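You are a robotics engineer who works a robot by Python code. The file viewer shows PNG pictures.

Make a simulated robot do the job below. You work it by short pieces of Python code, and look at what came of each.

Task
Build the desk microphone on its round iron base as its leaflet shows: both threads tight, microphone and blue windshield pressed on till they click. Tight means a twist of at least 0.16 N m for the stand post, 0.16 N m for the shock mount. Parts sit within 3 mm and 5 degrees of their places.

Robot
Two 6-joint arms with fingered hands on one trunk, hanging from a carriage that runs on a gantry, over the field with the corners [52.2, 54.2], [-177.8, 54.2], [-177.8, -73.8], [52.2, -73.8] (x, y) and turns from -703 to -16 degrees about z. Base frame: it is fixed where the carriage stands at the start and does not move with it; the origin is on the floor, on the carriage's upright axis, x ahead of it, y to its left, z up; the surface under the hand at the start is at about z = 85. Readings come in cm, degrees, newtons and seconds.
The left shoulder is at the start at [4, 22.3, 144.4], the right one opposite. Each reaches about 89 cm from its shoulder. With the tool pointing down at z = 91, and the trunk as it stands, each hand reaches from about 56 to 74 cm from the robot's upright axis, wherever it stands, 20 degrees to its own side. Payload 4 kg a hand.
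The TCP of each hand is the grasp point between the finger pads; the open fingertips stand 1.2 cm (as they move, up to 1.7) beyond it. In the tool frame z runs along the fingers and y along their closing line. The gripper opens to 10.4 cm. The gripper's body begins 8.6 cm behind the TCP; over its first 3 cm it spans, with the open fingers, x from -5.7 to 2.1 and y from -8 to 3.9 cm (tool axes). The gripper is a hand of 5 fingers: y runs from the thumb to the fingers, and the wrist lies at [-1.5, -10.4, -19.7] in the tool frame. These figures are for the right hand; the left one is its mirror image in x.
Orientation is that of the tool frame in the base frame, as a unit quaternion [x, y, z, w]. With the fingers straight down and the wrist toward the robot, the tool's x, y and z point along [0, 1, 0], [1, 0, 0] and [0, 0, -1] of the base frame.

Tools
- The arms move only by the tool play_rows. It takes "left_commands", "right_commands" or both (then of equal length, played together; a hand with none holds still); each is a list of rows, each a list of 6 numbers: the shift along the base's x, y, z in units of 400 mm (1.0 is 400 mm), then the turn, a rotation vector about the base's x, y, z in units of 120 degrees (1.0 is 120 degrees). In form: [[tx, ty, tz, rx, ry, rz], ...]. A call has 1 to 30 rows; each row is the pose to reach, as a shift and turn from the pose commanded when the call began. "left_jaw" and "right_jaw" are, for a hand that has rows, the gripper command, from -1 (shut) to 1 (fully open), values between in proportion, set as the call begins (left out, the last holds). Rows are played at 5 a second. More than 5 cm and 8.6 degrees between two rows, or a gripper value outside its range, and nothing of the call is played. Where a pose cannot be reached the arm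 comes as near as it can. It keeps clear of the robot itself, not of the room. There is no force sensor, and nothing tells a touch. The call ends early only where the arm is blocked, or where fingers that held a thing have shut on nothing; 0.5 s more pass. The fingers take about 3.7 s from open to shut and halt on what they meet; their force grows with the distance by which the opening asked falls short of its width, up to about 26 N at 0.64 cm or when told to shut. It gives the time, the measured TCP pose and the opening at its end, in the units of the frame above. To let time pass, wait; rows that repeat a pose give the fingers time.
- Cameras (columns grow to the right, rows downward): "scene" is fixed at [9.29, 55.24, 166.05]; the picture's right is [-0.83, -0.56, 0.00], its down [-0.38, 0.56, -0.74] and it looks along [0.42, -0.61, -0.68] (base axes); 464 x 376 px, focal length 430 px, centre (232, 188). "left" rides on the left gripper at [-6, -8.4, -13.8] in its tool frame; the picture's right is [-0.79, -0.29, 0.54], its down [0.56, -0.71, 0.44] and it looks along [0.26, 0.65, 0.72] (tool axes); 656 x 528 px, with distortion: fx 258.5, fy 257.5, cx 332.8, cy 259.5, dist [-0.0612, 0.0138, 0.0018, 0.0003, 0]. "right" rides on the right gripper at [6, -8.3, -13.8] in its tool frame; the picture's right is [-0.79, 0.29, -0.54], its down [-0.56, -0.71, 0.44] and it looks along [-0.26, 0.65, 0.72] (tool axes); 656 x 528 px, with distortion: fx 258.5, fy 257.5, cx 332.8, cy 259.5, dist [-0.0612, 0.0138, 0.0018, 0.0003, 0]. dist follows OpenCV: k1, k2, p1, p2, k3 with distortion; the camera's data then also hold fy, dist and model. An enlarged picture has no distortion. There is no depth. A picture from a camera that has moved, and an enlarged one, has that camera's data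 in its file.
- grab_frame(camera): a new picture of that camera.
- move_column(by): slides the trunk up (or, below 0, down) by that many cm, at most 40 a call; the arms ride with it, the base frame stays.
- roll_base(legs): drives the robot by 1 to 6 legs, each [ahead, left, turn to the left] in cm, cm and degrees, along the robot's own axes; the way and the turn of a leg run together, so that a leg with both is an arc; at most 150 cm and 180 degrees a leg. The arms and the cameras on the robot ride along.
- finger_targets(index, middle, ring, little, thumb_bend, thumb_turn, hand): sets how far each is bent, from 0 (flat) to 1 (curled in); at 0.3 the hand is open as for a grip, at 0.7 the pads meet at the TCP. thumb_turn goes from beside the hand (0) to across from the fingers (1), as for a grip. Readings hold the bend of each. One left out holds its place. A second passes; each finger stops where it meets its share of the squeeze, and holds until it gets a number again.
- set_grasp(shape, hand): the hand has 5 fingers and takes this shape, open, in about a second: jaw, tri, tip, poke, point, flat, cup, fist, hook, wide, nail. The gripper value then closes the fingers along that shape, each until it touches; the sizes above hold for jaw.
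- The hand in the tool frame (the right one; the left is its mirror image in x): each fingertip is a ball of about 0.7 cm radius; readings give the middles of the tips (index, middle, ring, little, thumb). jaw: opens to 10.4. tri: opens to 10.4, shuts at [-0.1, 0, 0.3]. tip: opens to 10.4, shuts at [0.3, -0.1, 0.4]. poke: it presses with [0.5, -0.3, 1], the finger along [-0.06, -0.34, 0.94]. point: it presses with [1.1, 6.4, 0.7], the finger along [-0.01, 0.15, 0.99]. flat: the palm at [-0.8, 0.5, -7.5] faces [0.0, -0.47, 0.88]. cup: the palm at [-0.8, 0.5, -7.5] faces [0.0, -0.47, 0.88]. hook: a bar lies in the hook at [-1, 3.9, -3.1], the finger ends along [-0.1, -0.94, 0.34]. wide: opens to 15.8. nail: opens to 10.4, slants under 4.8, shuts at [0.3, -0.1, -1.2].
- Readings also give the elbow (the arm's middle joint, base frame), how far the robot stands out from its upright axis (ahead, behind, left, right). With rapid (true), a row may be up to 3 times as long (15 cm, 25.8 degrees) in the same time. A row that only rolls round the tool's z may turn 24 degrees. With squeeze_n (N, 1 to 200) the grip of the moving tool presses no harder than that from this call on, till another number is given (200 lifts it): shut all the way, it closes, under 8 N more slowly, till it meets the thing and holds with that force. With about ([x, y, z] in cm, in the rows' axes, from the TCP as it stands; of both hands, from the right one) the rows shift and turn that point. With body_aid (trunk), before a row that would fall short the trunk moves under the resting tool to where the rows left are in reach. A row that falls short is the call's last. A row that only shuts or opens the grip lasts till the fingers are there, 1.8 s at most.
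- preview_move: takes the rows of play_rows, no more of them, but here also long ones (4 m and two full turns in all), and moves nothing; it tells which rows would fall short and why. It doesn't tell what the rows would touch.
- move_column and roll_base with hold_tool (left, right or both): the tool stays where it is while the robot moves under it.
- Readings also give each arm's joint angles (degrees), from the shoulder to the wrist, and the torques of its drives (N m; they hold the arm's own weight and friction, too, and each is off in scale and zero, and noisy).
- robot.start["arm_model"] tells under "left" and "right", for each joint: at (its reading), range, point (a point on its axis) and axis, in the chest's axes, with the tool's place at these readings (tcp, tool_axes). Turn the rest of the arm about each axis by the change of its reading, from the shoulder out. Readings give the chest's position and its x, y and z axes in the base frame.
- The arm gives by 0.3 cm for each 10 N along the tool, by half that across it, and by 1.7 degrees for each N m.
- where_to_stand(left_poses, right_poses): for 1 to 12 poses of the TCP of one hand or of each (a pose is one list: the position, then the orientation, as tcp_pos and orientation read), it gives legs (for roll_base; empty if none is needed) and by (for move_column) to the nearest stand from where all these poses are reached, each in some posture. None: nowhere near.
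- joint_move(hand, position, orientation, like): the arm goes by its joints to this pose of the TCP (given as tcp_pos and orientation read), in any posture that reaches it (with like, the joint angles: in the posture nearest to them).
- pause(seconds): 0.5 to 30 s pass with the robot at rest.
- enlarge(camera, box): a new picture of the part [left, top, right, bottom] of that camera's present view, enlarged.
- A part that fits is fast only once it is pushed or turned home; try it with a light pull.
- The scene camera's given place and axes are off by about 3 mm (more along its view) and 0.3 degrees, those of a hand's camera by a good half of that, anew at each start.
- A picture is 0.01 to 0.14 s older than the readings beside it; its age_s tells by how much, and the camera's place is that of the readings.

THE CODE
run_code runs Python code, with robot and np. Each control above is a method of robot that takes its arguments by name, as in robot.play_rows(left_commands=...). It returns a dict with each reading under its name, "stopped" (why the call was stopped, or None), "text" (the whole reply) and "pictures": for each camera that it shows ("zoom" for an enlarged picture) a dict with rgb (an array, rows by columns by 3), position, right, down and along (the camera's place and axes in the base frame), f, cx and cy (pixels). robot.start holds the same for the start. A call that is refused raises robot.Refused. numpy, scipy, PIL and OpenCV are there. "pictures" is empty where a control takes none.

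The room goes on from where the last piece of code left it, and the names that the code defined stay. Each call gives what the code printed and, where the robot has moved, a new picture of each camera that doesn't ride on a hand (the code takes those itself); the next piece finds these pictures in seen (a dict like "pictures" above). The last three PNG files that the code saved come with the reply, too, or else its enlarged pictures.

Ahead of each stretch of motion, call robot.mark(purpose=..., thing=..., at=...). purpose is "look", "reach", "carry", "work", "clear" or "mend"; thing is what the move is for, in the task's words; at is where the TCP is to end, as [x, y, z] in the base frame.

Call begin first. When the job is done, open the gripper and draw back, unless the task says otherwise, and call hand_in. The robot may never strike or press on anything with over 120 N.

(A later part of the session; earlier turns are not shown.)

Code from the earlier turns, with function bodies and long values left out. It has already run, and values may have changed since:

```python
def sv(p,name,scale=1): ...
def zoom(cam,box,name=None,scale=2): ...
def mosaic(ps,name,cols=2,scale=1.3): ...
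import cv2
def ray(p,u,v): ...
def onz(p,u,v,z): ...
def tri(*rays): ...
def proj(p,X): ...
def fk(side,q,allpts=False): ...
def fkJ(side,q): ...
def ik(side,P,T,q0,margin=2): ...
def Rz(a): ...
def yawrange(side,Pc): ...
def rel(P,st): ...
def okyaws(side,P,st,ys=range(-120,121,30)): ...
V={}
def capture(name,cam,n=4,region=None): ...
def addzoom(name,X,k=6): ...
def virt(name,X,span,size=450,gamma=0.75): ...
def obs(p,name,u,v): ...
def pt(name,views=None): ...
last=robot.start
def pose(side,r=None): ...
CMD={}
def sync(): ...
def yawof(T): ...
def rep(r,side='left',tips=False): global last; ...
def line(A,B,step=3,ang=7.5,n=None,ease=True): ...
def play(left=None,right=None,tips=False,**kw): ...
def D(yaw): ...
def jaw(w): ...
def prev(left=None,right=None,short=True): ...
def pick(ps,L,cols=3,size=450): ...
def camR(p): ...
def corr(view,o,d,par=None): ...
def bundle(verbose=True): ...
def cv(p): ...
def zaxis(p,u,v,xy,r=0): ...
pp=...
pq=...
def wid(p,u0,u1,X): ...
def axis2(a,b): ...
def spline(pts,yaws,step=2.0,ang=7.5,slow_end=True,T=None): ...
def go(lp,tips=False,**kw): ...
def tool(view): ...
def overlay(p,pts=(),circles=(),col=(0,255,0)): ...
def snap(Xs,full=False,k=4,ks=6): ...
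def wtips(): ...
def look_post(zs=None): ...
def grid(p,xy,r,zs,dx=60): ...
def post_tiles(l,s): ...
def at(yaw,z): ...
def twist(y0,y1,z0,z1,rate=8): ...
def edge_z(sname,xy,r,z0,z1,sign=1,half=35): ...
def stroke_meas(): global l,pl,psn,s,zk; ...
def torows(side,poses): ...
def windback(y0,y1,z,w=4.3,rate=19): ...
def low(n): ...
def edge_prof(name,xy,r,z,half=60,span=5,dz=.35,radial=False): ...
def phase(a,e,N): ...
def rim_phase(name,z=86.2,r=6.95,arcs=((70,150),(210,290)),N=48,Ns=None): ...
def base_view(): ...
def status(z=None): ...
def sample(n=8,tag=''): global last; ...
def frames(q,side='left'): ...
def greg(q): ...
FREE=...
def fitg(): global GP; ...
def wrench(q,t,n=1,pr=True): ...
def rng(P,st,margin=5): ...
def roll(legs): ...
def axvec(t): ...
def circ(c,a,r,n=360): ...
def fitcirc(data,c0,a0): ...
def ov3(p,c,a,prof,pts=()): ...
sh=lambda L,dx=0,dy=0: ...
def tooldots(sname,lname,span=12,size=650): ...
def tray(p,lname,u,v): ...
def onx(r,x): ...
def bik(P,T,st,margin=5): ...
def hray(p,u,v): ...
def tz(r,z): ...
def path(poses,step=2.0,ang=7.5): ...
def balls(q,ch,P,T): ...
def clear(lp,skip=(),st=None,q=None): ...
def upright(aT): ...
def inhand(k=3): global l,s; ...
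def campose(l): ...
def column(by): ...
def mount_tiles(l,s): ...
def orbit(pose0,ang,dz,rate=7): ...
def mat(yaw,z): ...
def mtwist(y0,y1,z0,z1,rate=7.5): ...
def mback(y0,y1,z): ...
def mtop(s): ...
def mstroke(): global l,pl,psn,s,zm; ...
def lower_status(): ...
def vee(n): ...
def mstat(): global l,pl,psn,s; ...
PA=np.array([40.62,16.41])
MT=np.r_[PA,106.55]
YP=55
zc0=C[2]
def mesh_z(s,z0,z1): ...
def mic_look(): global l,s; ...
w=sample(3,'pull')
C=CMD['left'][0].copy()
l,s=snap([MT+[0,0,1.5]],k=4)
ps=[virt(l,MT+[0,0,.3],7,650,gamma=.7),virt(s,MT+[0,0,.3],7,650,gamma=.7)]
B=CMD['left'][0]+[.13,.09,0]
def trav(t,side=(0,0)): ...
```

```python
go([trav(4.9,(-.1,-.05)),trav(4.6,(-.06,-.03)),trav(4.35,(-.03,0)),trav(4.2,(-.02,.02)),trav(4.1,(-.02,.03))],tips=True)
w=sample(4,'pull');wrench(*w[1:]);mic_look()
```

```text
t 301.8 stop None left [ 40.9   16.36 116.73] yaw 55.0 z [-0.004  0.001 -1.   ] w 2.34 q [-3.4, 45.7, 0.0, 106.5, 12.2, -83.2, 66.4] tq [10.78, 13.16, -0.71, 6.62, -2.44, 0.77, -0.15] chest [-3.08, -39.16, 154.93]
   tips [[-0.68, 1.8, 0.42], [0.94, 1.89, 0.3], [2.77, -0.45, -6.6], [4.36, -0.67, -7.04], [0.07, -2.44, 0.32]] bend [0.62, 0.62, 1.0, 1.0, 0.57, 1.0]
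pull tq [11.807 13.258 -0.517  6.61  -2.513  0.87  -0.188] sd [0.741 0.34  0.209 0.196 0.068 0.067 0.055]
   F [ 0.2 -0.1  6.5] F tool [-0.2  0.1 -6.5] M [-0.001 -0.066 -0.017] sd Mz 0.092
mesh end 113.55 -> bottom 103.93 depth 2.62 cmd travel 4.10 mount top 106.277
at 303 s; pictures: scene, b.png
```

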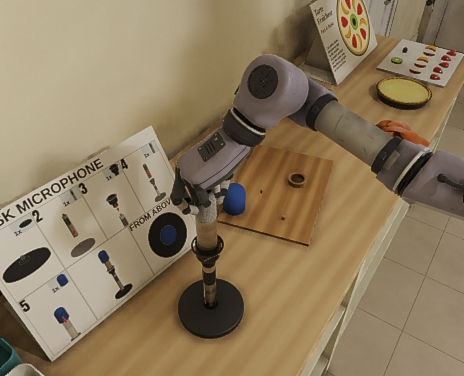

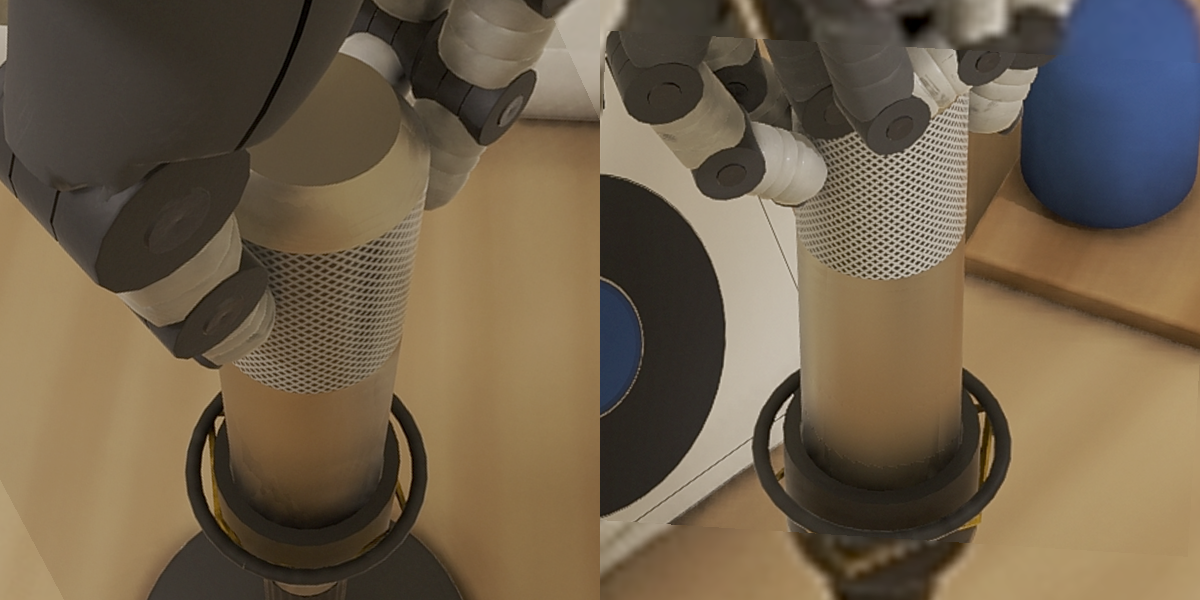

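```python
robot.mark(purpose='clear',thing='microphone',at=[float(PA[0]),float(PA[1]),121.5])
play([CMD['left']],left_jaw=jaw(6.2));FREE.append((last['left_joint angles'],last['left_joint torques'],1))
W=axis2(ray(cv(pp[2]),388.5,350),ray(cv(pq[2]),380.5,350));print(W)
robot.mark(purpose='reach',thing='blue windshield',at=[float(W[0]),float(W[1]),90.6])
C=CMD['left'][0].copy()
lp=spline([C,C+[0,0,4.2],(43,7,121),(50,-6,108),np.r_[W,99.5]],[YP,YP,50,15,0],step=2.6)
OBST={'stand':(PA,1.9,119),'mount':(PA,3,106.6),'ws':(W,2.9,93.6)}
print(len(lp));clear(lp[3:]);go(lp,left_jaw=1)
rep(robot.set_grasp(shape='jaw',hand='left'),tips=True)
WS=np.r_[W,93.55];l,s=snap([WS-[0,0,3]],k=3);addzoom(s,MT+[0,0,8]);print('cam-based',campose(l)[0],'cmd',CMD['left'][0])
cs=[(np.r_[W,91.45],2.9),(np.r_[W,86],2.9)]
ps=[virt(l,WS-[0,0,3],11,600),virt(s,WS-[0,0,2],14,600),virt(s,MT+[0,0,9],9,600)];mosaic([overlay(p,wtips()+[WS],cs) for p in ps],'b.png',3,.85)
```

```text
t 304.9 stop None left [ 41.01  16.52 117.03] yaw 55.0 z [ 0.002  0.006 -1.   ] w 6.08 q [-3.4, 45.9, 0.0, 106.8, 12.3, -83.3, 66.4] tq [8.8, 10.83, -0.61, 4.7, -1.48, 0.39, -0.29] chest [-3.05, -39.14, 154.95]
[ 52.632 -10.308]
19
clear {'stand': (1.0, 0, 'ftip'), 'mount': (12.5, 0, 'ftip'), 'ws': (4.0, 15, 'ftip')} ik err 0.01 q end [ 12.   2.   0.  78.   3. -53.  -1.]
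t 309.1 stop None left [ 52.62 -10.28  99.45] yaw -0.2 z [-0.003  0.003 -1.   ] w 9.85 q [12.5, 2.4, 0.0, 78.0, 2.7, -53.6, -0.8] tq [13.59, -0.42, -0.6, 7.89, -1.04, 0.89, -0.21] chest [-3.05, -39.13, 154.95]
t 310.0 stop None left [ 52.6  -10.26  99.47] yaw 0.0 z [-0.001  0.001 -1.   ] w 9.85 q [12.4, 2.4, 0.0, 78.1, 2.7, -53.7, -0.8] tq [14.18, -0.93, -0.53, 7.49, -1.06, 0.95, -0.29] chest [-3.05, -39.13, 154.95]
   tips [[-1.15, 5.76, 0.27], [1.0, 5.91, 0.41], [2.98, 5.09, 0.19], [5.3, 4.49, -1.43], [0.05, -5.8, 0.24]] bend [0.3, 0.3, 0.36, 0.41, 0.33, 0.98]
cam-based [ 52.658 -10.374  99.446] cmd [ 52.632 -10.308  99.5  ]
at 310 s; pictures: scene, b.png
```

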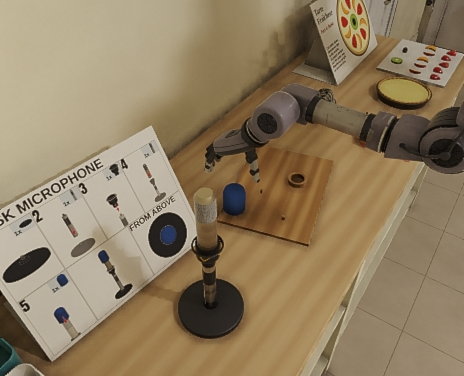

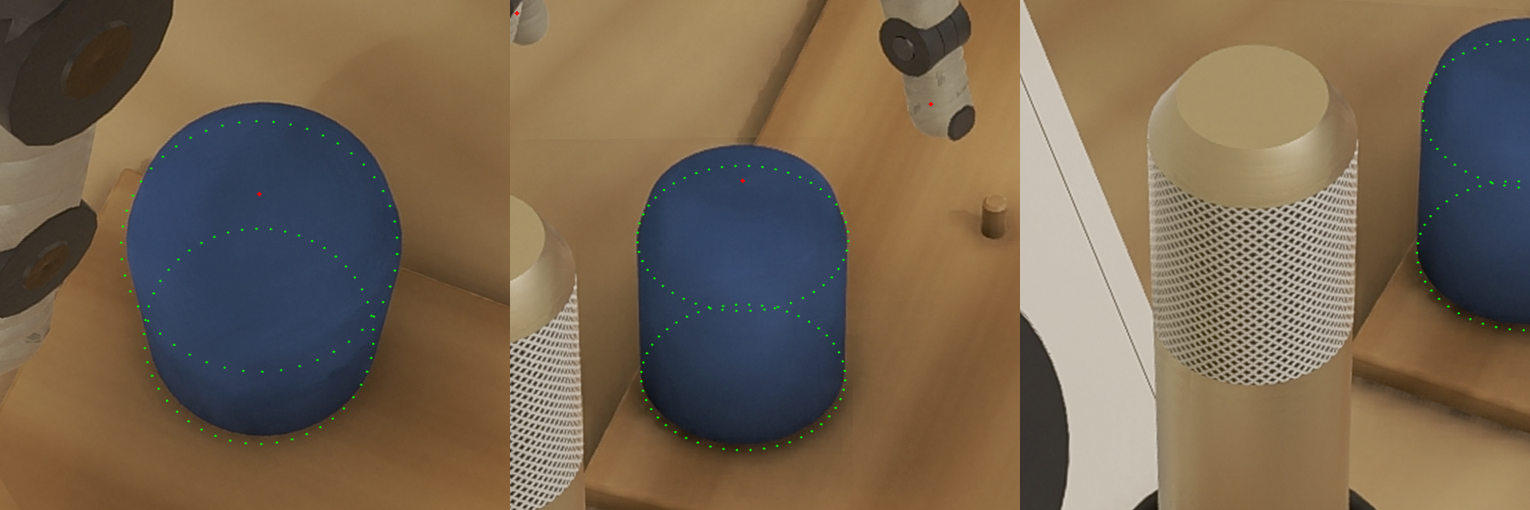

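```python
MICT=onz(cv(ps[2]),1253/.85-1200,97/.85,118.85);print('mic top',MICT)
G=np.r_[W,90.6]-D(0)@[.35,0,0]
go([(G+[0,0,z],D(0)) for z in (8.2,7,5.6,4.2,2.9,1.8,1.0,.4,.1,0)],left_jaw=jaw(8.8),tips=True)
l,s=snap([WS-[0,0,3]],k=2.5)
ps=[virt(l,WS-[0,0,3],13,600),virt(s,WS-[0,0,2],15,600)];mosaic([overlay(p,wtips()+[WS],cs) for p in ps],'b.png',2,1)
```

```text
mic top [ 40.601  16.409 118.85 ]
t 312.5 stop None left [ 52.6  -10.69  90.7 ] yaw 0.0 z [-0.001  0.004 -1.   ] w 8.93 q [17.0, 1.5, 0.0, 55.0, 2.4, -35.1, -1.6] tq [13.7, -1.29, -0.33, 6.77, -0.98, 0.78, -0.25] chest [-3.05, -39.13, 154.95]
   tips [[-0.92, 5.06, 0.3], [0.98, 5.03, 0.42], [3.0, 5.06, -0.01], [5.32, 4.79, -1.5], [-0.08, -5.08, 0.36]] bend [0.36, 0.36, 0.36, 0.38, 0.36, 0.99]
at 313 s; pictures: scene, b.png
```

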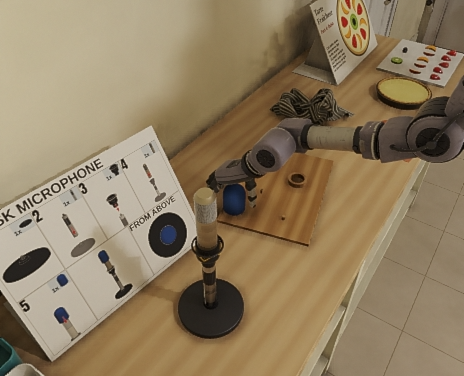

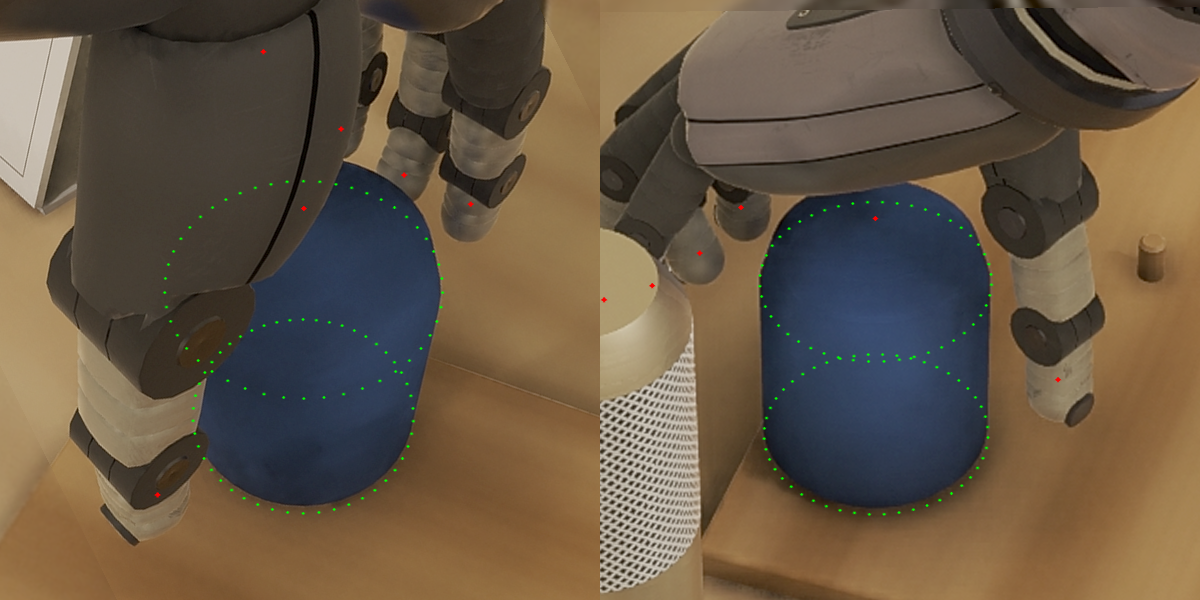

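```python
play([CMD['left']]*2,left_jaw=-1,squeeze_n=15,tips=True)
l,s=snap([WS-[0,0,3]],k=2.5)
ps=[virt(l,WS-[0,0,3],13,600),virt(s,WS-[0,0,2],15,600)];mosaic([overlay(p,wtips()+[WS],cs) for p in ps],'b.png',2,1)
```

```text
t 315.3 stop None left [ 52.59 -10.69  90.7 ] yaw 0.0 z [-0.001  0.004 -1.   ] w 4.59 q [17.0, 1.5, 0.0, 55.0, 2.4, -35.1, -1.6] tq [14.3, -1.02, -0.31, 6.34, -0.9, 0.78, -0.3] chest [-3.05, -39.13, 154.95]
   tips [[-0.78, 2.66, 0.44], [0.95, 2.79, 0.39], [2.82, 2.0, -0.05], [4.7, 2.01, -1.24], [-0.04, -3.78, 0.28]] bend [0.54, 0.54, 0.61, 0.6, 0.5, 1.0]
at 315 s; pictures: scene, b.png
```

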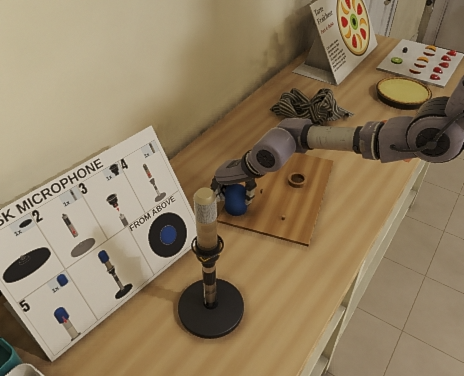

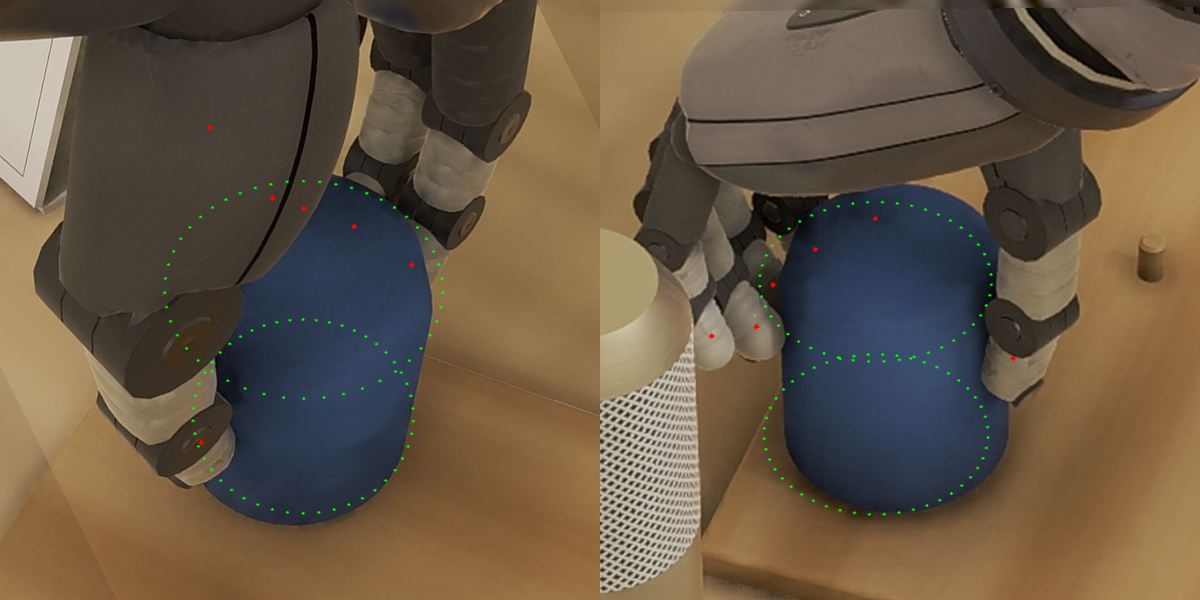

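```python
wT=np.array([.2,-.5,0]);G=CMD['left'][0].copy();YW=58
H=np.r_[MICT[:2],125.1]-D(YW)@wT
robot.mark(purpose='carry',thing='blue windshield',at=[float(H[0]),float(H[1]),118.3])
lp=[(G+[0,0,z],D(0)) for z in (.4,1.3)]+spline([G+[0,0,1.3],G+[0,0,7],(49,-3,115),(43.5,9,125.3),H+[.5,-1.5,.3],H],[0,0,32,YW,YW,YW],step=2.6,ang=7)
print(len(lp));clear(lp,('ws',));go(lp,tips=True);w_free=wrench(*sample(3,'hang')[1:])
l,s=snap([MICT+[0,0,2]],k=3)
Pt,Tt=pose('left');ps=[virt(l,MICT+[0,0,1.5],9,650,gamma=.7),virt(s,MICT+[0,0,1.5],11,650,gamma=.7)]
mosaic(ps,'b.png',2,1)
```

```text
24
clear {'stand': (4.6, 21, 'ftip'), 'mount': (16.5, 15, 'ftip')} ik err 0.00 q end [ -1.  57.   0. 114.  23. -93.  74.]
t 320.6 stop None left [ 41.14  16.8  125.04] yaw 57.8 z [-0.     0.006 -1.   ] w 4.57 q [-0.7, 56.8, 0.0, 114.2, 22.5, -93.1, 73.3] tq [8.96, 12.86, -0.67, 2.7, -1.56, 0.37, -0.27] chest [-3.05, -39.13, 154.95]
   tips [[-0.78, 2.66, 0.44], [1.02, 2.71, 0.44], [2.79, 1.9, 0.0], [4.7, 2.01, -1.24], [-0.11, -3.84, 0.3]] bend [0.55, 0.54, 0.61, 0.61, 0.5, 0.99]
hang tq [ 9.287 12.287 -0.513  3.227 -1.563  0.32  -0.297] sd [0.33  0.511 0.166 0.613 0.006 0.062 0.025]
   F [ 0.8  1.  -1.1] F tool [-0.1  1.3  1.1] M [-0.038  0.045 -0.023] sd Mz 0.105
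at 322 s; pictures: scene, b.png
```

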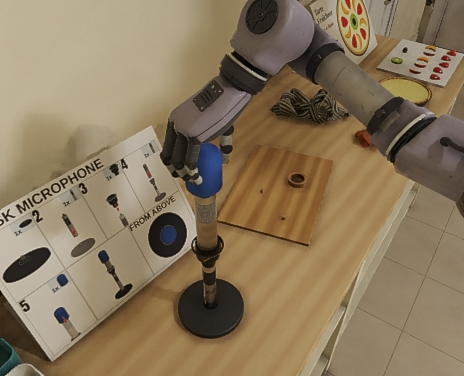

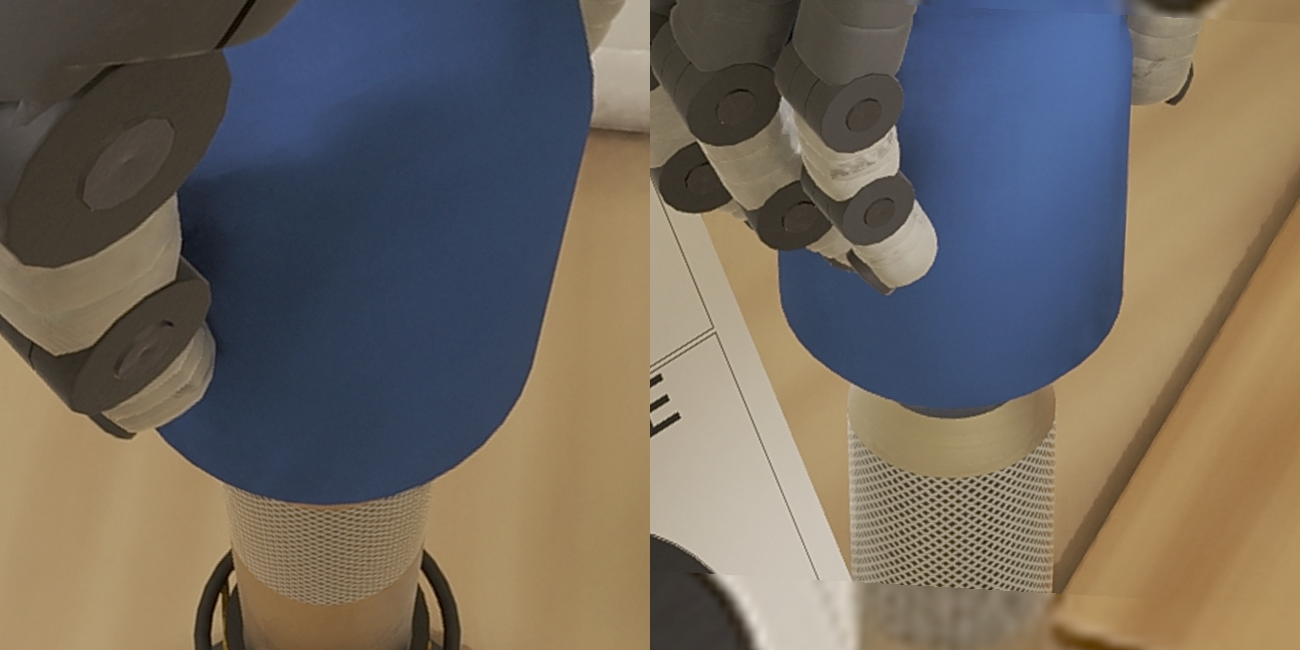

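```python
B=CMD['left'][0].copy()
def wt(t,side=(0,0)): return (B+[side[0],side[1],-t],D(YW))
def ws_bottom(s):
    p=virt(s,np.r_[PA,114.5],14,900,gamma=1);q=cv(p);im=p['rgb'].astype(np.float32);g=im[...,2]-im[...,0]
    h=q['position'][:2]-PA;a=np.arctan2(h[1],h[0])+np.radians(np.linspace(-15,15,41));zs=np.arange(111,121.5,.01);pr=[]
    for z in zs:
        uv=(proj(q,np.c_[PA[0]+2.9*np.cos(a),PA[1]+2.9*np.sin(a),z+0*a])-.5).astype(np.float32);pr.append(cv2.remap(g,uv[None,:,0],uv[None,:,1],cv2.INTER_LINEAR).mean())
    return zs[np.argmax(np.array(pr)>5)]
zb0=ws_bottom(s);print(zb0)
def ws_look():
    global l,s
    l,s=snap([MICT-[0,0,3]],k=3);z=ws_bottom(s);print('edge %.2f'%z,'moved %.2f'%(zb0-z),'cmd travel %.2f'%(B[2]-CMD['left'][0][2]))
    mosaic([virt(l,MICT-[0,0,3],11,600),virt(s,MICT-[0,0,3],12,600)],'b.png',2,1)
go([wt(t) for t in (.3,.8,1.3,1.7,2.1,2.6,3.2,3.9,4.6,5.1,5.4)],tips=True);wrench(last['left_joint angles'],last['left_joint torques']);ws_look()
```

```text
120.62000000000492
t 324.3 stop None left [ 41.    16.79 119.61] yaw 58.0 z [-0.003  0.005 -1.   ] w 4.54 q [-1.8, 48.5, 0.0, 108.9, 14.4, -88.3, 69.2] tq [9.67, 10.92, -0.68, 3.93, -1.67, 0.4, -0.3] chest [-3.05, -39.14, 154.95]
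   tips [[-0.78, 2.66, 0.44], [1.02, 2.71, 0.44], [2.79, 1.9, 0.0], [4.7, 2.01, -1.24], [0.11, -3.83, 0.28]] bend [0.55, 0.54, 0.61, 0.61, 0.5, 1.0]
   F [ 1.5  1.2 -1.3] F tool [-0.6  1.8  1.3] M [0.052 0.124 0.041] sd Mz 0.111
edge 115.27 moved 5.35 cmd travel 5.40
at 324 s; pictures: scene, b.png
```

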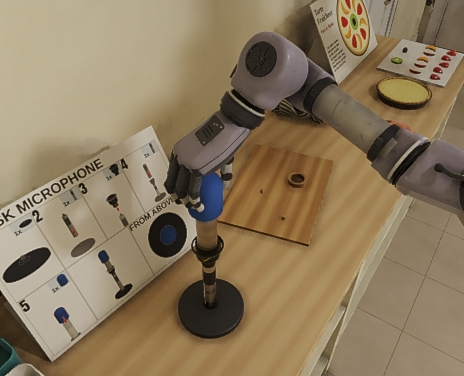

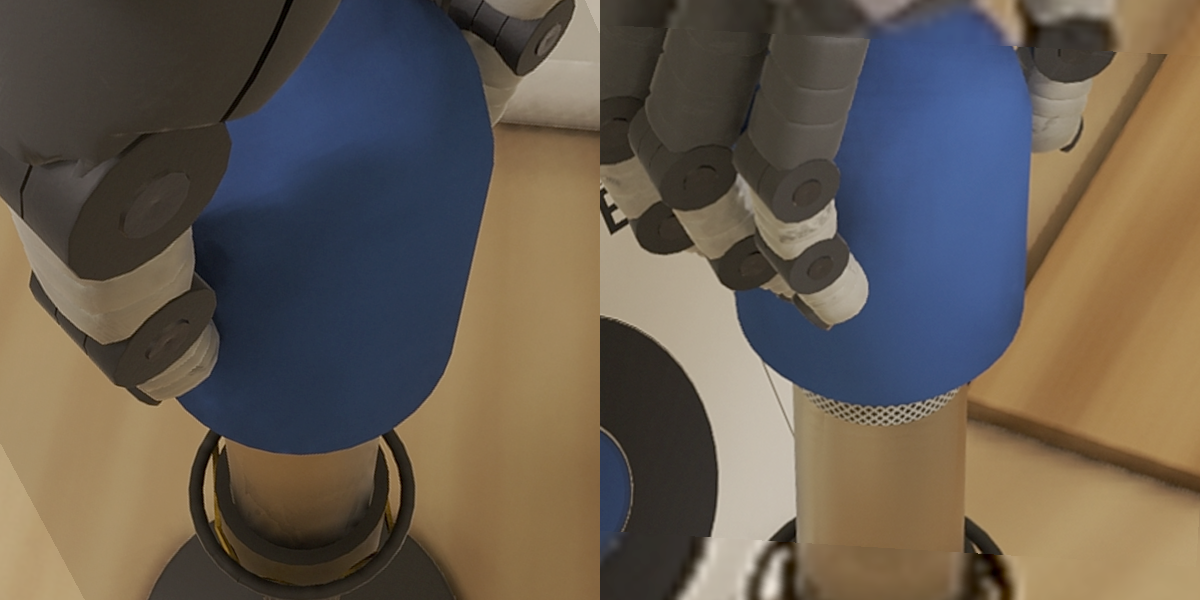

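```python
robot.mark(purpose='work',thing='blue windshield',at=[float(B[0]),float(B[1]),117.8])
t=5.4
for k in range(4):
    go([wt(t+d) for d in (.3,.6,.85)],tips=True);t+=.85
    w=wrench(last['left_joint angles'],last['left_joint torques']);ws_look()
    if w[2]<-5 or zb0-ws_bottom(s)<t-.3: break
```

```text
t 325.3 stop None left [ 41.    16.64 118.9 ] yaw 57.8 z [-0.002  0.007 -1.   ] w 4.5 q [-1.8, 47.2, 0.0, 108.0, 13.1, -87.4, 68.6] tq [9.18, 11.1, -0.81, 4.1, -1.61, 0.43, -0.34] chest [-3.05, -39.13, 154.95]
   tips [[-0.78, 2.66, 0.44], [1.02, 2.71, 0.44], [2.79, 1.9, 0.0], [4.7, 2.01, -1.24], [-0.07, -3.83, 0.32]] bend [0.54, 0.54, 0.61, 0.61, 0.5, 0.99]
   F [ 0.9  1.3 -1.4] F tool [-0.1  1.6  1.4] M [ 0.018  0.029 -0.065] sd Mz 0.111
edge 114.47 moved 6.15 cmd travel 6.25
t 326.1 stop None left [ 41.04  16.87 118.06] yaw 57.8 z [-0.002  0.007 -1.   ] w 4.5 q [-1.9, 46.0, 0.0, 107.0, 12.1, -86.5, 68.1] tq [9.31, 10.63, -0.25, 4.74, -1.63, 0.44, -0.27] chest [-3.05, -39.14, 154.95]
   tips [[-0.78, 2.66, 0.44], [1.02, 2.71, 0.44], [2.79, 1.9, 0.0], [4.7, 2.01, -1.24], [-0.07, -3.83, 0.32]] bend [0.54, 0.54, 0.61, 0.61, 0.5, 0.99]
   F [ 0.4 -0.2 -0.5] F tool [-0.4  0.1  0.5] M [ 0.123 -0.024  0.027] sd Mz 0.110
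edge 113.62 moved 7.00 cmd travel 7.10
t 326.9 stop None left [ 41.15  16.76 117.53] yaw 57.8 z [ 0.     0.008 -1.   ] w 4.56 q [-1.9, 45.2, 0.0, 106.3, 11.2, -85.6, 67.8] tq [6.8, 8.05, -0.19, 1.94, -0.77, 0.24, -0.4] chest [-3.03, -39.12, 154.96]
   tips [[-0.78, 2.61, 0.32], [1.02, 2.71, 0.44], [2.79, 1.9, 0.0], [4.7, 2.01, -1.24], [0.02, -3.79, 0.38]] bend [0.55, 0.55, 0.61, 0.61, 0.5, 0.99]
   F [ 3.   2.7 -9.8] F tool [-1.2  3.8  9.8] M [ 0.129  0.131 -0.003] sd Mz 0.110
edge 113.29 moved 7.33 cmd travel 7.95
at 327 s; pictures: scene, b.png
```

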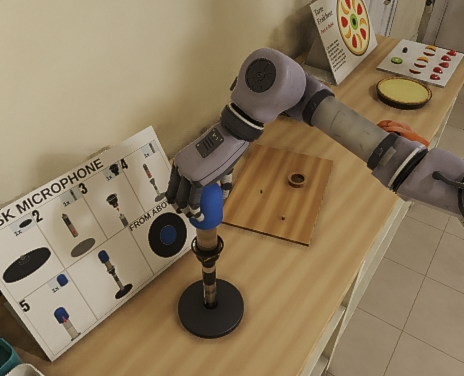

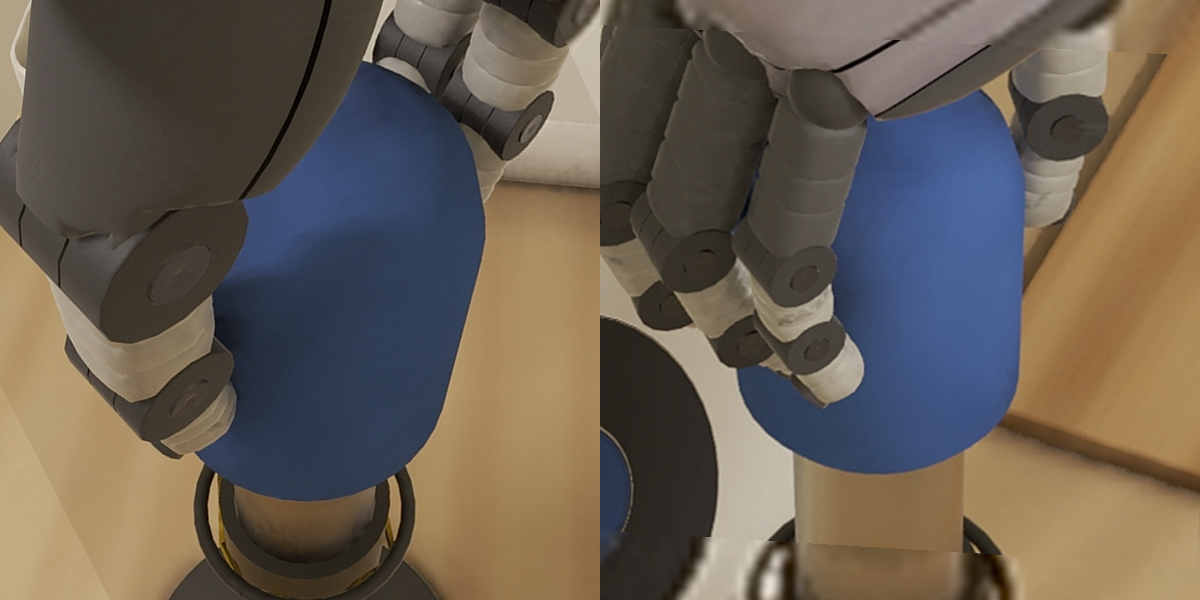

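```python
go([wt(8.15,(-.08,-.06)),wt(8.35,(-.15,-.12))],tips=True);wrench(last['left_joint angles'],last['left_joint torques']);ws_look()
```

```text
t 327.6 stop None left [ 41.09  16.82 117.45] yaw 57.8 z [ 0.003  0.01  -1.   ] w 4.57 q [-2.3, 45.3, 0.0, 106.5, 11.1, -85.4, 68.1] tq [3.22, 6.93, -0.72, 0.76, 0.06, -0.48, -0.42] chest [-2.99, -39.19, 154.98]
   tips [[-0.78, 2.61, 0.32], [1.02, 2.71, 0.44], [2.79, 1.9, 0.0], [4.7, 2.01, -1.24], [-0.01, -3.95, 0.34]] bend [0.55, 0.55, 0.61, 0.61, 0.5, 0.99]
   F [ -0.6   1.9 -14.1] F tool [ 1.4  1.2 14.1] M [ 0.06  -0.092 -0.017] sd Mz 0.111
edge 113.26 moved 7.36 cmd travel 8.35
at 328 s; pictures: scene, b.png
```

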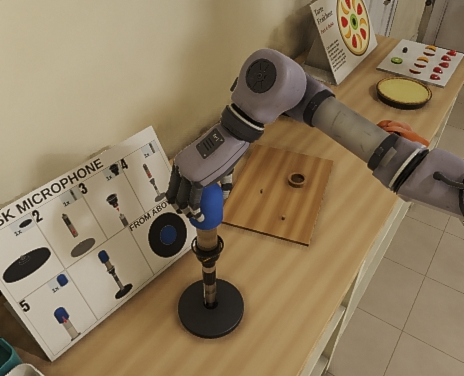

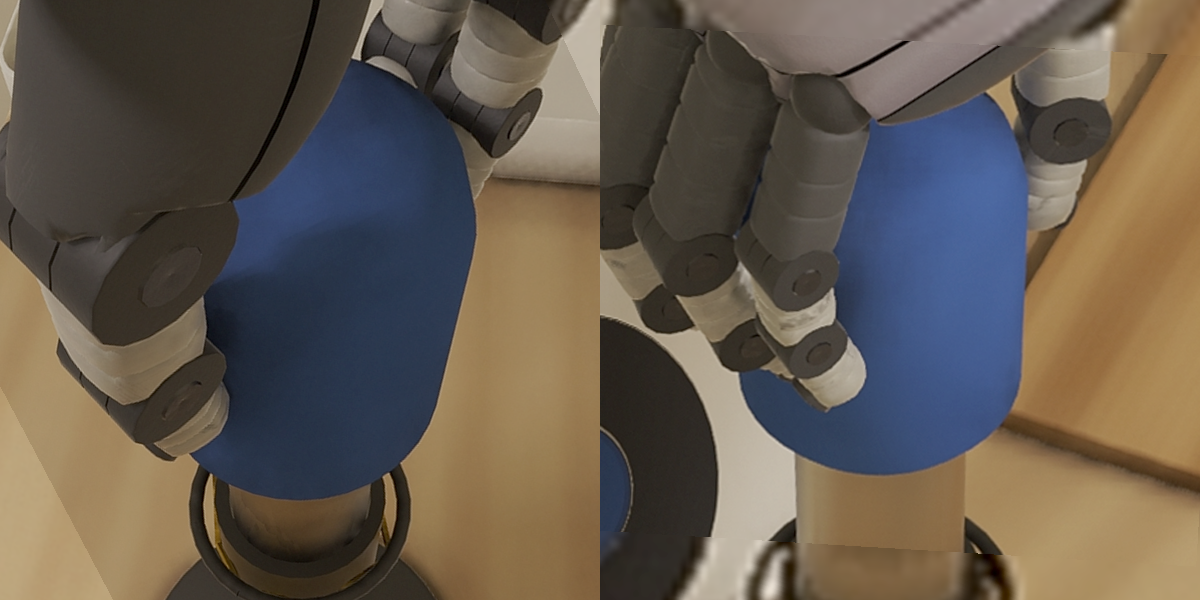

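```python
go([wt(8.05,(-.12,-.1)),wt(7.75,(-.08,-.07)),wt(7.5,(-.04,-.05)),wt(7.36,(-.03,-.04))],tips=True);w=wrench(*sample(5,'pull')[1:]);print(w-w_free);ws_look()
```

```text
t 328.6 stop None left [ 41.05  16.81 117.65] yaw 58.0 z [ 0.     0.008 -1.   ] w 4.55 q [-2.0, 45.5, 0.0, 106.6, 11.4, -86.0, 68.0] tq [10.52, 11.02, -0.64, 5.07, -1.59, 0.05, -0.38] chest [-3.03, -39.29, 154.94]
   tips [[-0.85, 2.77, 0.42], [1.02, 2.71, 0.44], [2.79, 1.9, 0.0], [4.7, 2.01, -1.24], [0.01, -3.82, 0.29]] bend [0.55, 0.55, 0.61, 0.61, 0.5, 0.99]
pull tq [10.138 11.516 -0.558  5.554 -1.76   0.156 -0.334] sd [0.366 0.496 0.16  0.338 0.11  0.078 0.057]
   F [-1.2 -1.1  3.2] F tool [ 0.4 -1.6 -3.2] M [-0.059  0.201  0.042] sd Mz 0.091
[-1.93  -2.154  4.325 -0.02   0.156  0.065]
edge 113.28 moved 7.34 cmd travel 7.36
at 331 s; pictures: scene, b.png
```

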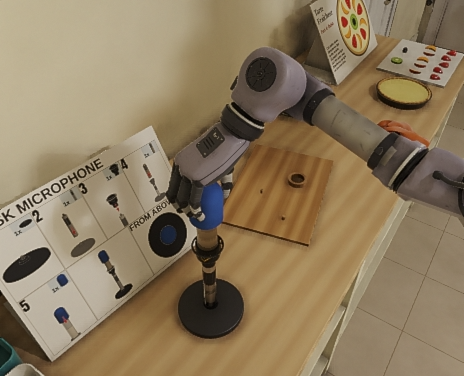

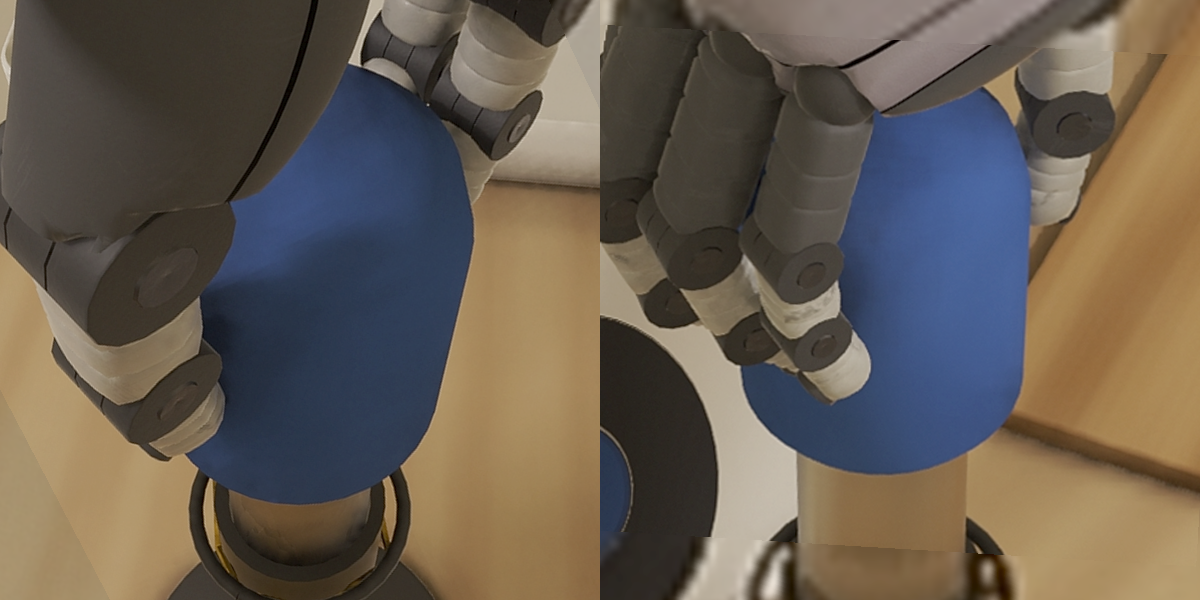

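```python
go([wt(7.39,(.035,.02))]);w=wrench(*sample(5,'pull')[1:]);print(w-w_free);ws_look();w_pull=w
```

```text
t 330.9 stop None left [ 41.07  16.8  117.65] yaw 58.0 z [-0.     0.006 -1.   ] w 4.55 q [-1.9, 45.4, 0.0, 106.6, 11.3, -86.1, 68.0] tq [9.83, 12.34, -0.65, 5.22, -1.85, 0.13, -0.44] chest [-3.04, -39.29, 154.96]
pull tq [ 9.838 11.866 -0.856  5.142 -1.818  0.13  -0.378] sd [0.142 0.286 0.178 0.12  0.019 0.016 0.04 ]
   F [-1.4  0.3  2.6] F tool [ 1.3 -0.5 -2.6] M [-0.144  0.137 -0.061] sd Mz 0.091
[-2.138 -0.783  3.756 -0.106  0.093 -0.038]
edge 113.28 moved 7.34 cmd travel 7.39
at 333 s; pictures: scene, b.png
```

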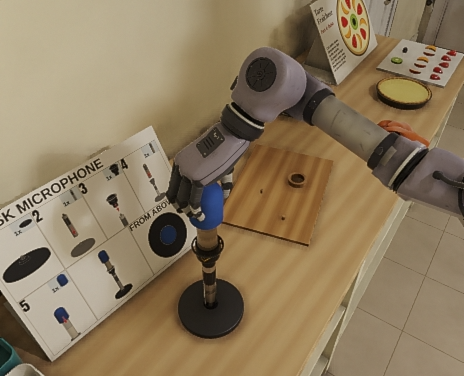

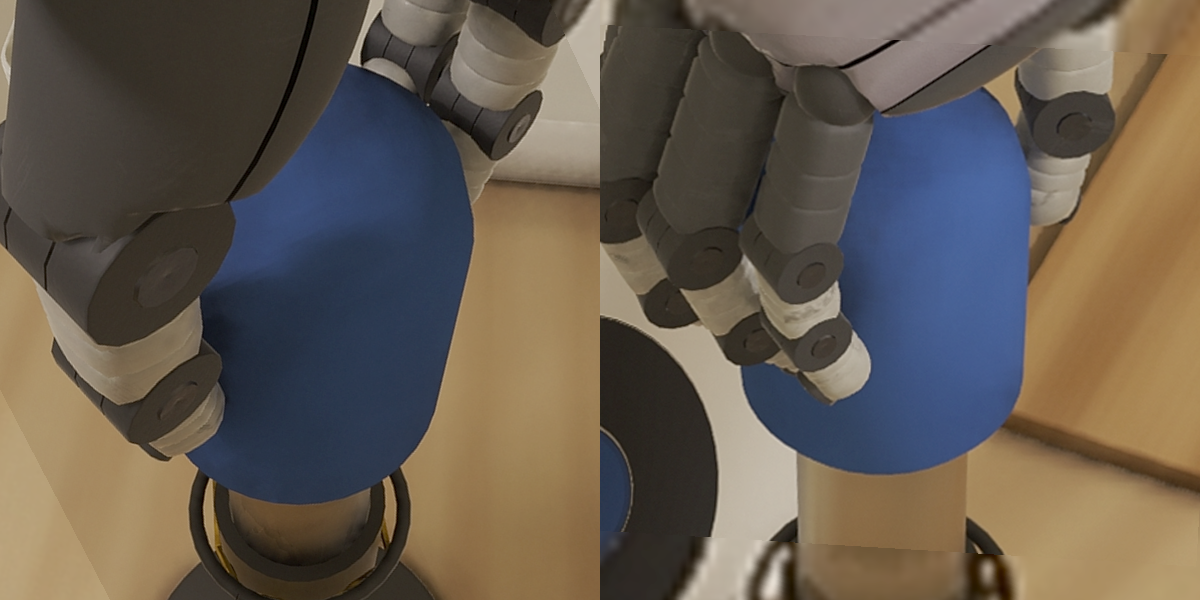

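```python
robot.mark(purpose='clear',thing='blue windshield',at=[42,-4,124])
play([CMD['left']],left_jaw=1,tips=True);w=wrench(*sample(4,'free')[1:]);print('pull was',w_pull-w);ws_look()
```

```text
t 335.1 stop None left [ 41.03  16.86 117.67] yaw 57.8 z [-0.003  0.005 -1.   ] w 9.56 q [-2.0, 45.6, 0.0, 106.6, 11.7, -85.9, 68.0] tq [9.24, 11.34, -0.17, 4.86, -1.58, 0.34, -0.22] chest [-3.04, -39.29, 154.96]
   tips [[-1.1, 5.87, 0.36], [1.02, 5.92, 0.36], [3.1, 5.9, -0.03], [5.4, 5.31, -1.7], [-0.02, -5.99, 0.2]] bend [0.31, 0.3, 0.3, 0.32, 0.34, 0.98]
free tq [ 9.418 11.11  -0.742  4.763 -1.57   0.338 -0.265] sd [0.154 0.26  0.437 0.239 0.027 0.013 0.033]
   F [0.1 0.1 0.2] F tool [ 0.   0.1 -0.2] M [-0.061  0.057  0.022] sd Mz 0.093
pull was [-1.447  0.138  2.43  -0.083  0.08  -0.083]
edge 113.30 moved 7.32 cmd travel 7.39
at 338 s; pictures: scene, b.png
```

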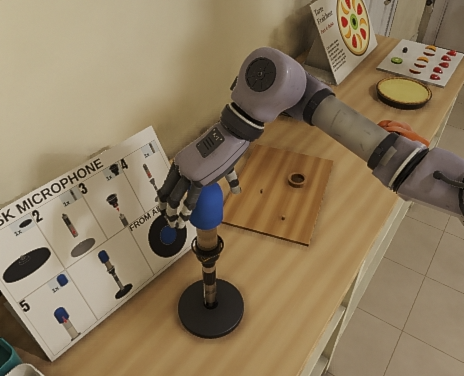

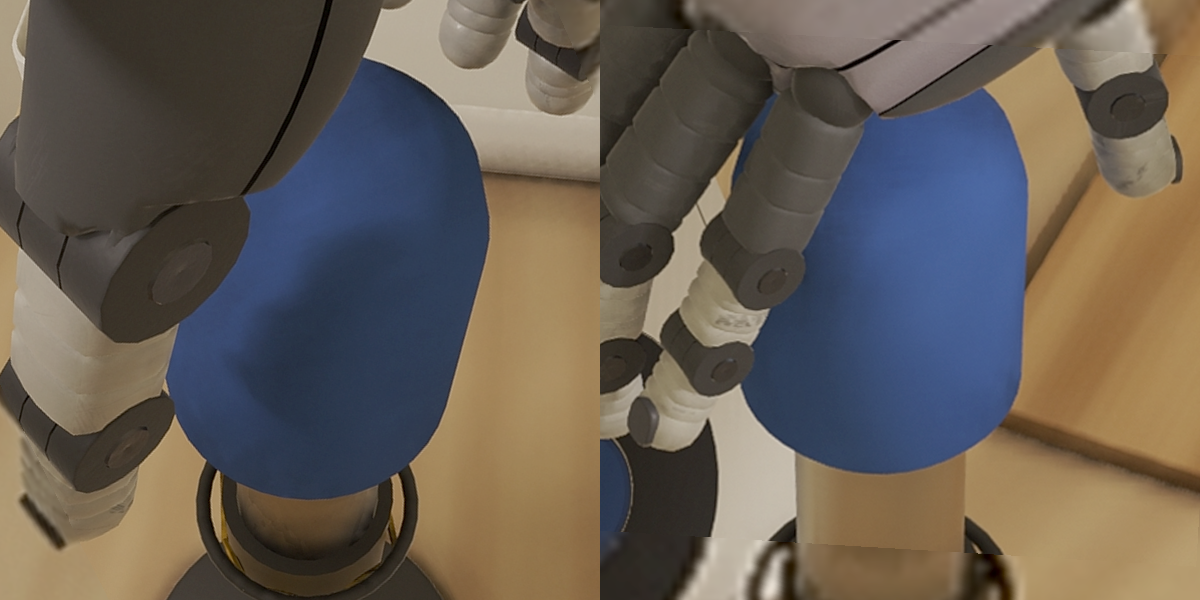

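```python
C=CMD['left'][0].copy();OBST={'stand':(PA,2.9,120.6)}
lp=spline([C,C+[0,0,6.3],(42,7,125),(45,-3,124)],[YW,YW,YW,45],step=2.4)
robot.mark(purpose='clear',thing='blue windshield',at=[45,-3,124])
clear(lp[3:]);go(lp)
l,s=snap([np.r_[PA,112]],k=2.5);addzoom(s,np.r_[PA,103],2.2);addzoom(s,np.r_[PA,104]);addzoom(s,np.r_[PA,90])
cs=[(np.r_[PA,87.73],1.4),(np.r_[PA,100.75],1.2),(np.r_[PA,106.55],2.25),(np.r_[PA,113.3],2.9),(np.r_[PA,118.45],2.9)]
print('windshield edge',ws_bottom(s))
mosaic([overlay(virt(s,np.r_[PA,103],36,900),(),cs),virt(s,(59,24,91.5),16,900)],'b.png',2,.8);sv(V[l]['p'],'a.png',1.3)
fin=robot.grab_frame(camera='scene')['pictures']['scene'];mosaic([robot.start['pictures']['scene'],fin],'c.png',2,1.5)
```

```text
clear {'stand': (2.0, 0, 'ftip')} ik err 0.01 q end [  16.    5.    0.  116.  -21. -104.   34.]
t 341.2 stop None left [ 45.12  -2.93 123.92] yaw 45.1 z [-0.001  0.003 -1.   ] w 9.56 q [16.3, 4.7, 0.0, 116.5, -21.4, -104.2, 34.2] tq [12.74, 0.54, -0.61, 5.9, -1.03, 0.65, -0.17] chest [-3.04, -39.27, 154.96]
windshield edge 113.31000000000118
at 344 s; pictures: scene, b.png, a.png, c.png
```

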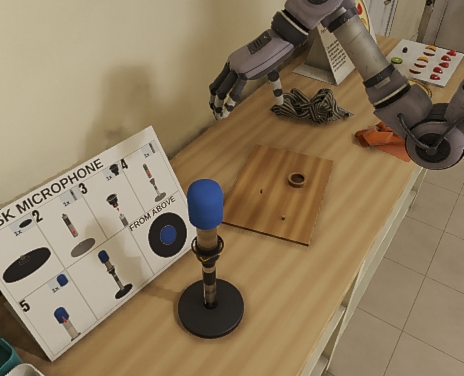

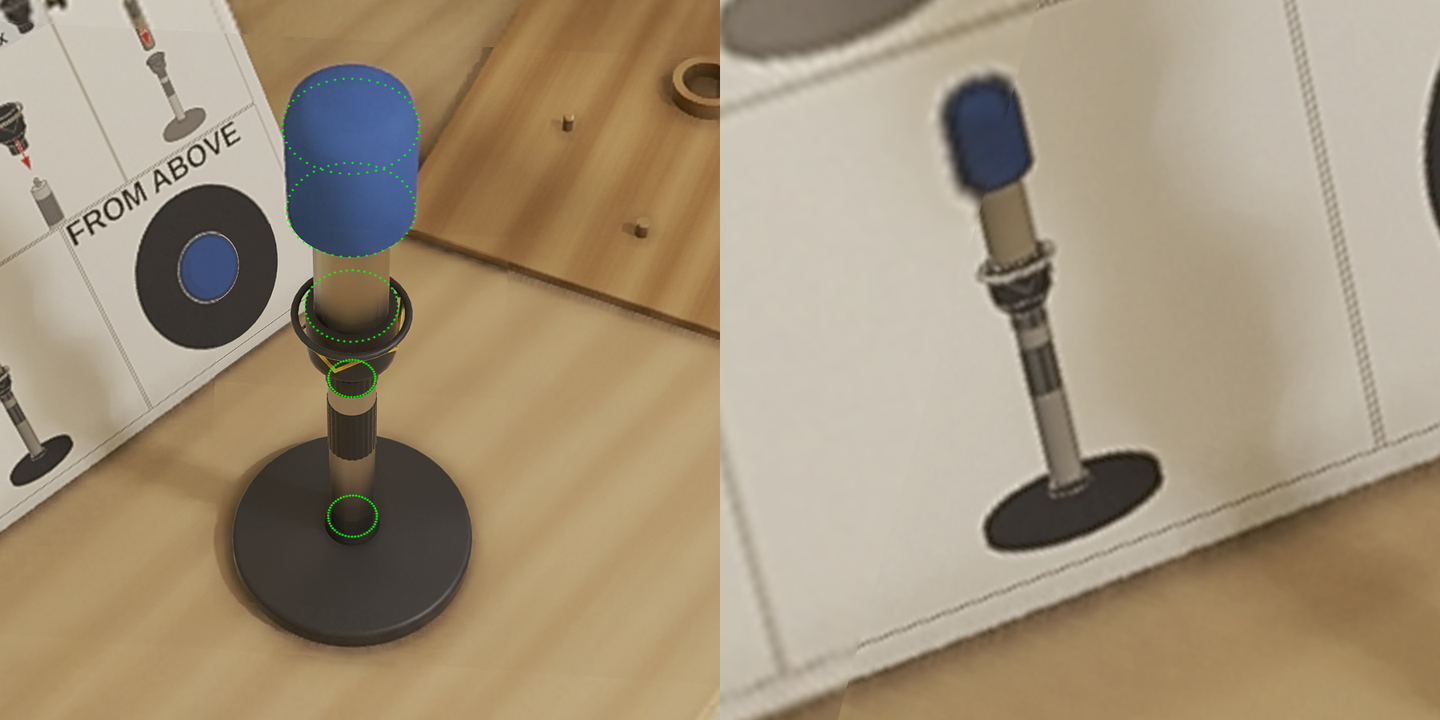

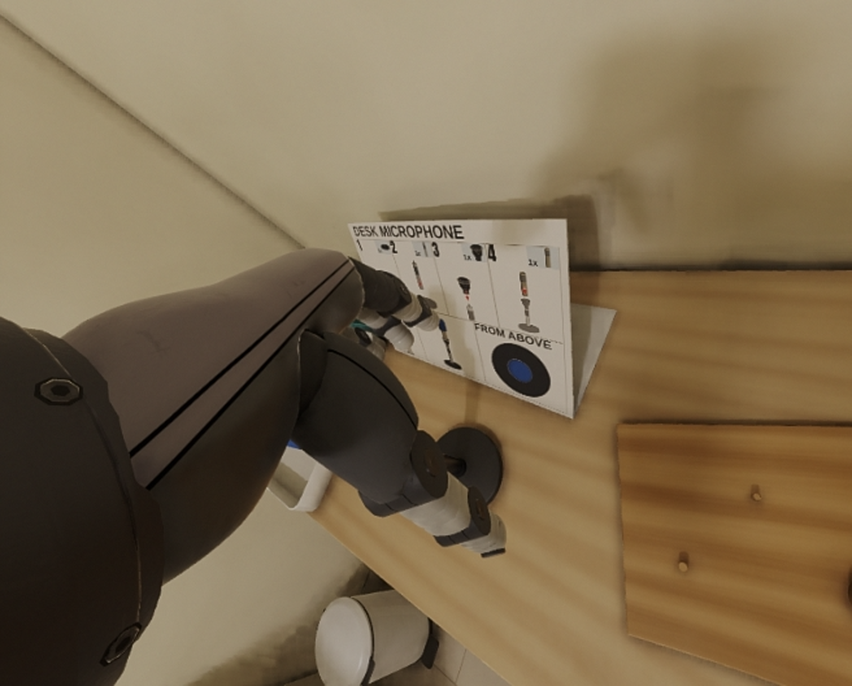

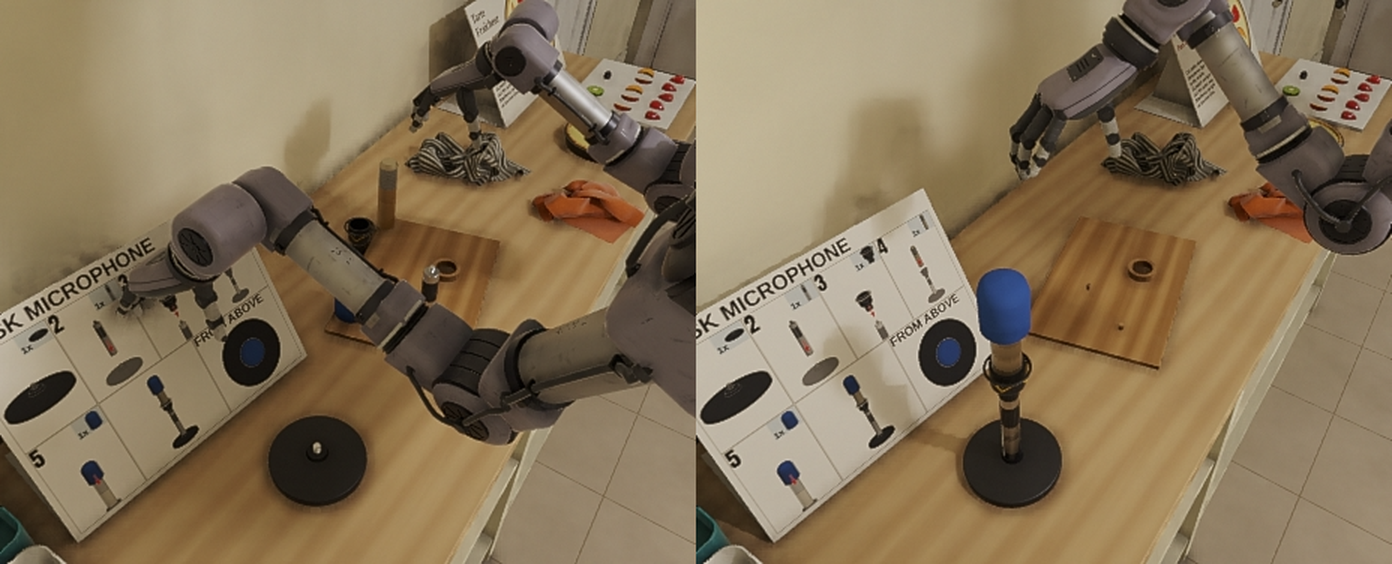

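Request:
hand_in()

```text
Handed in.
```

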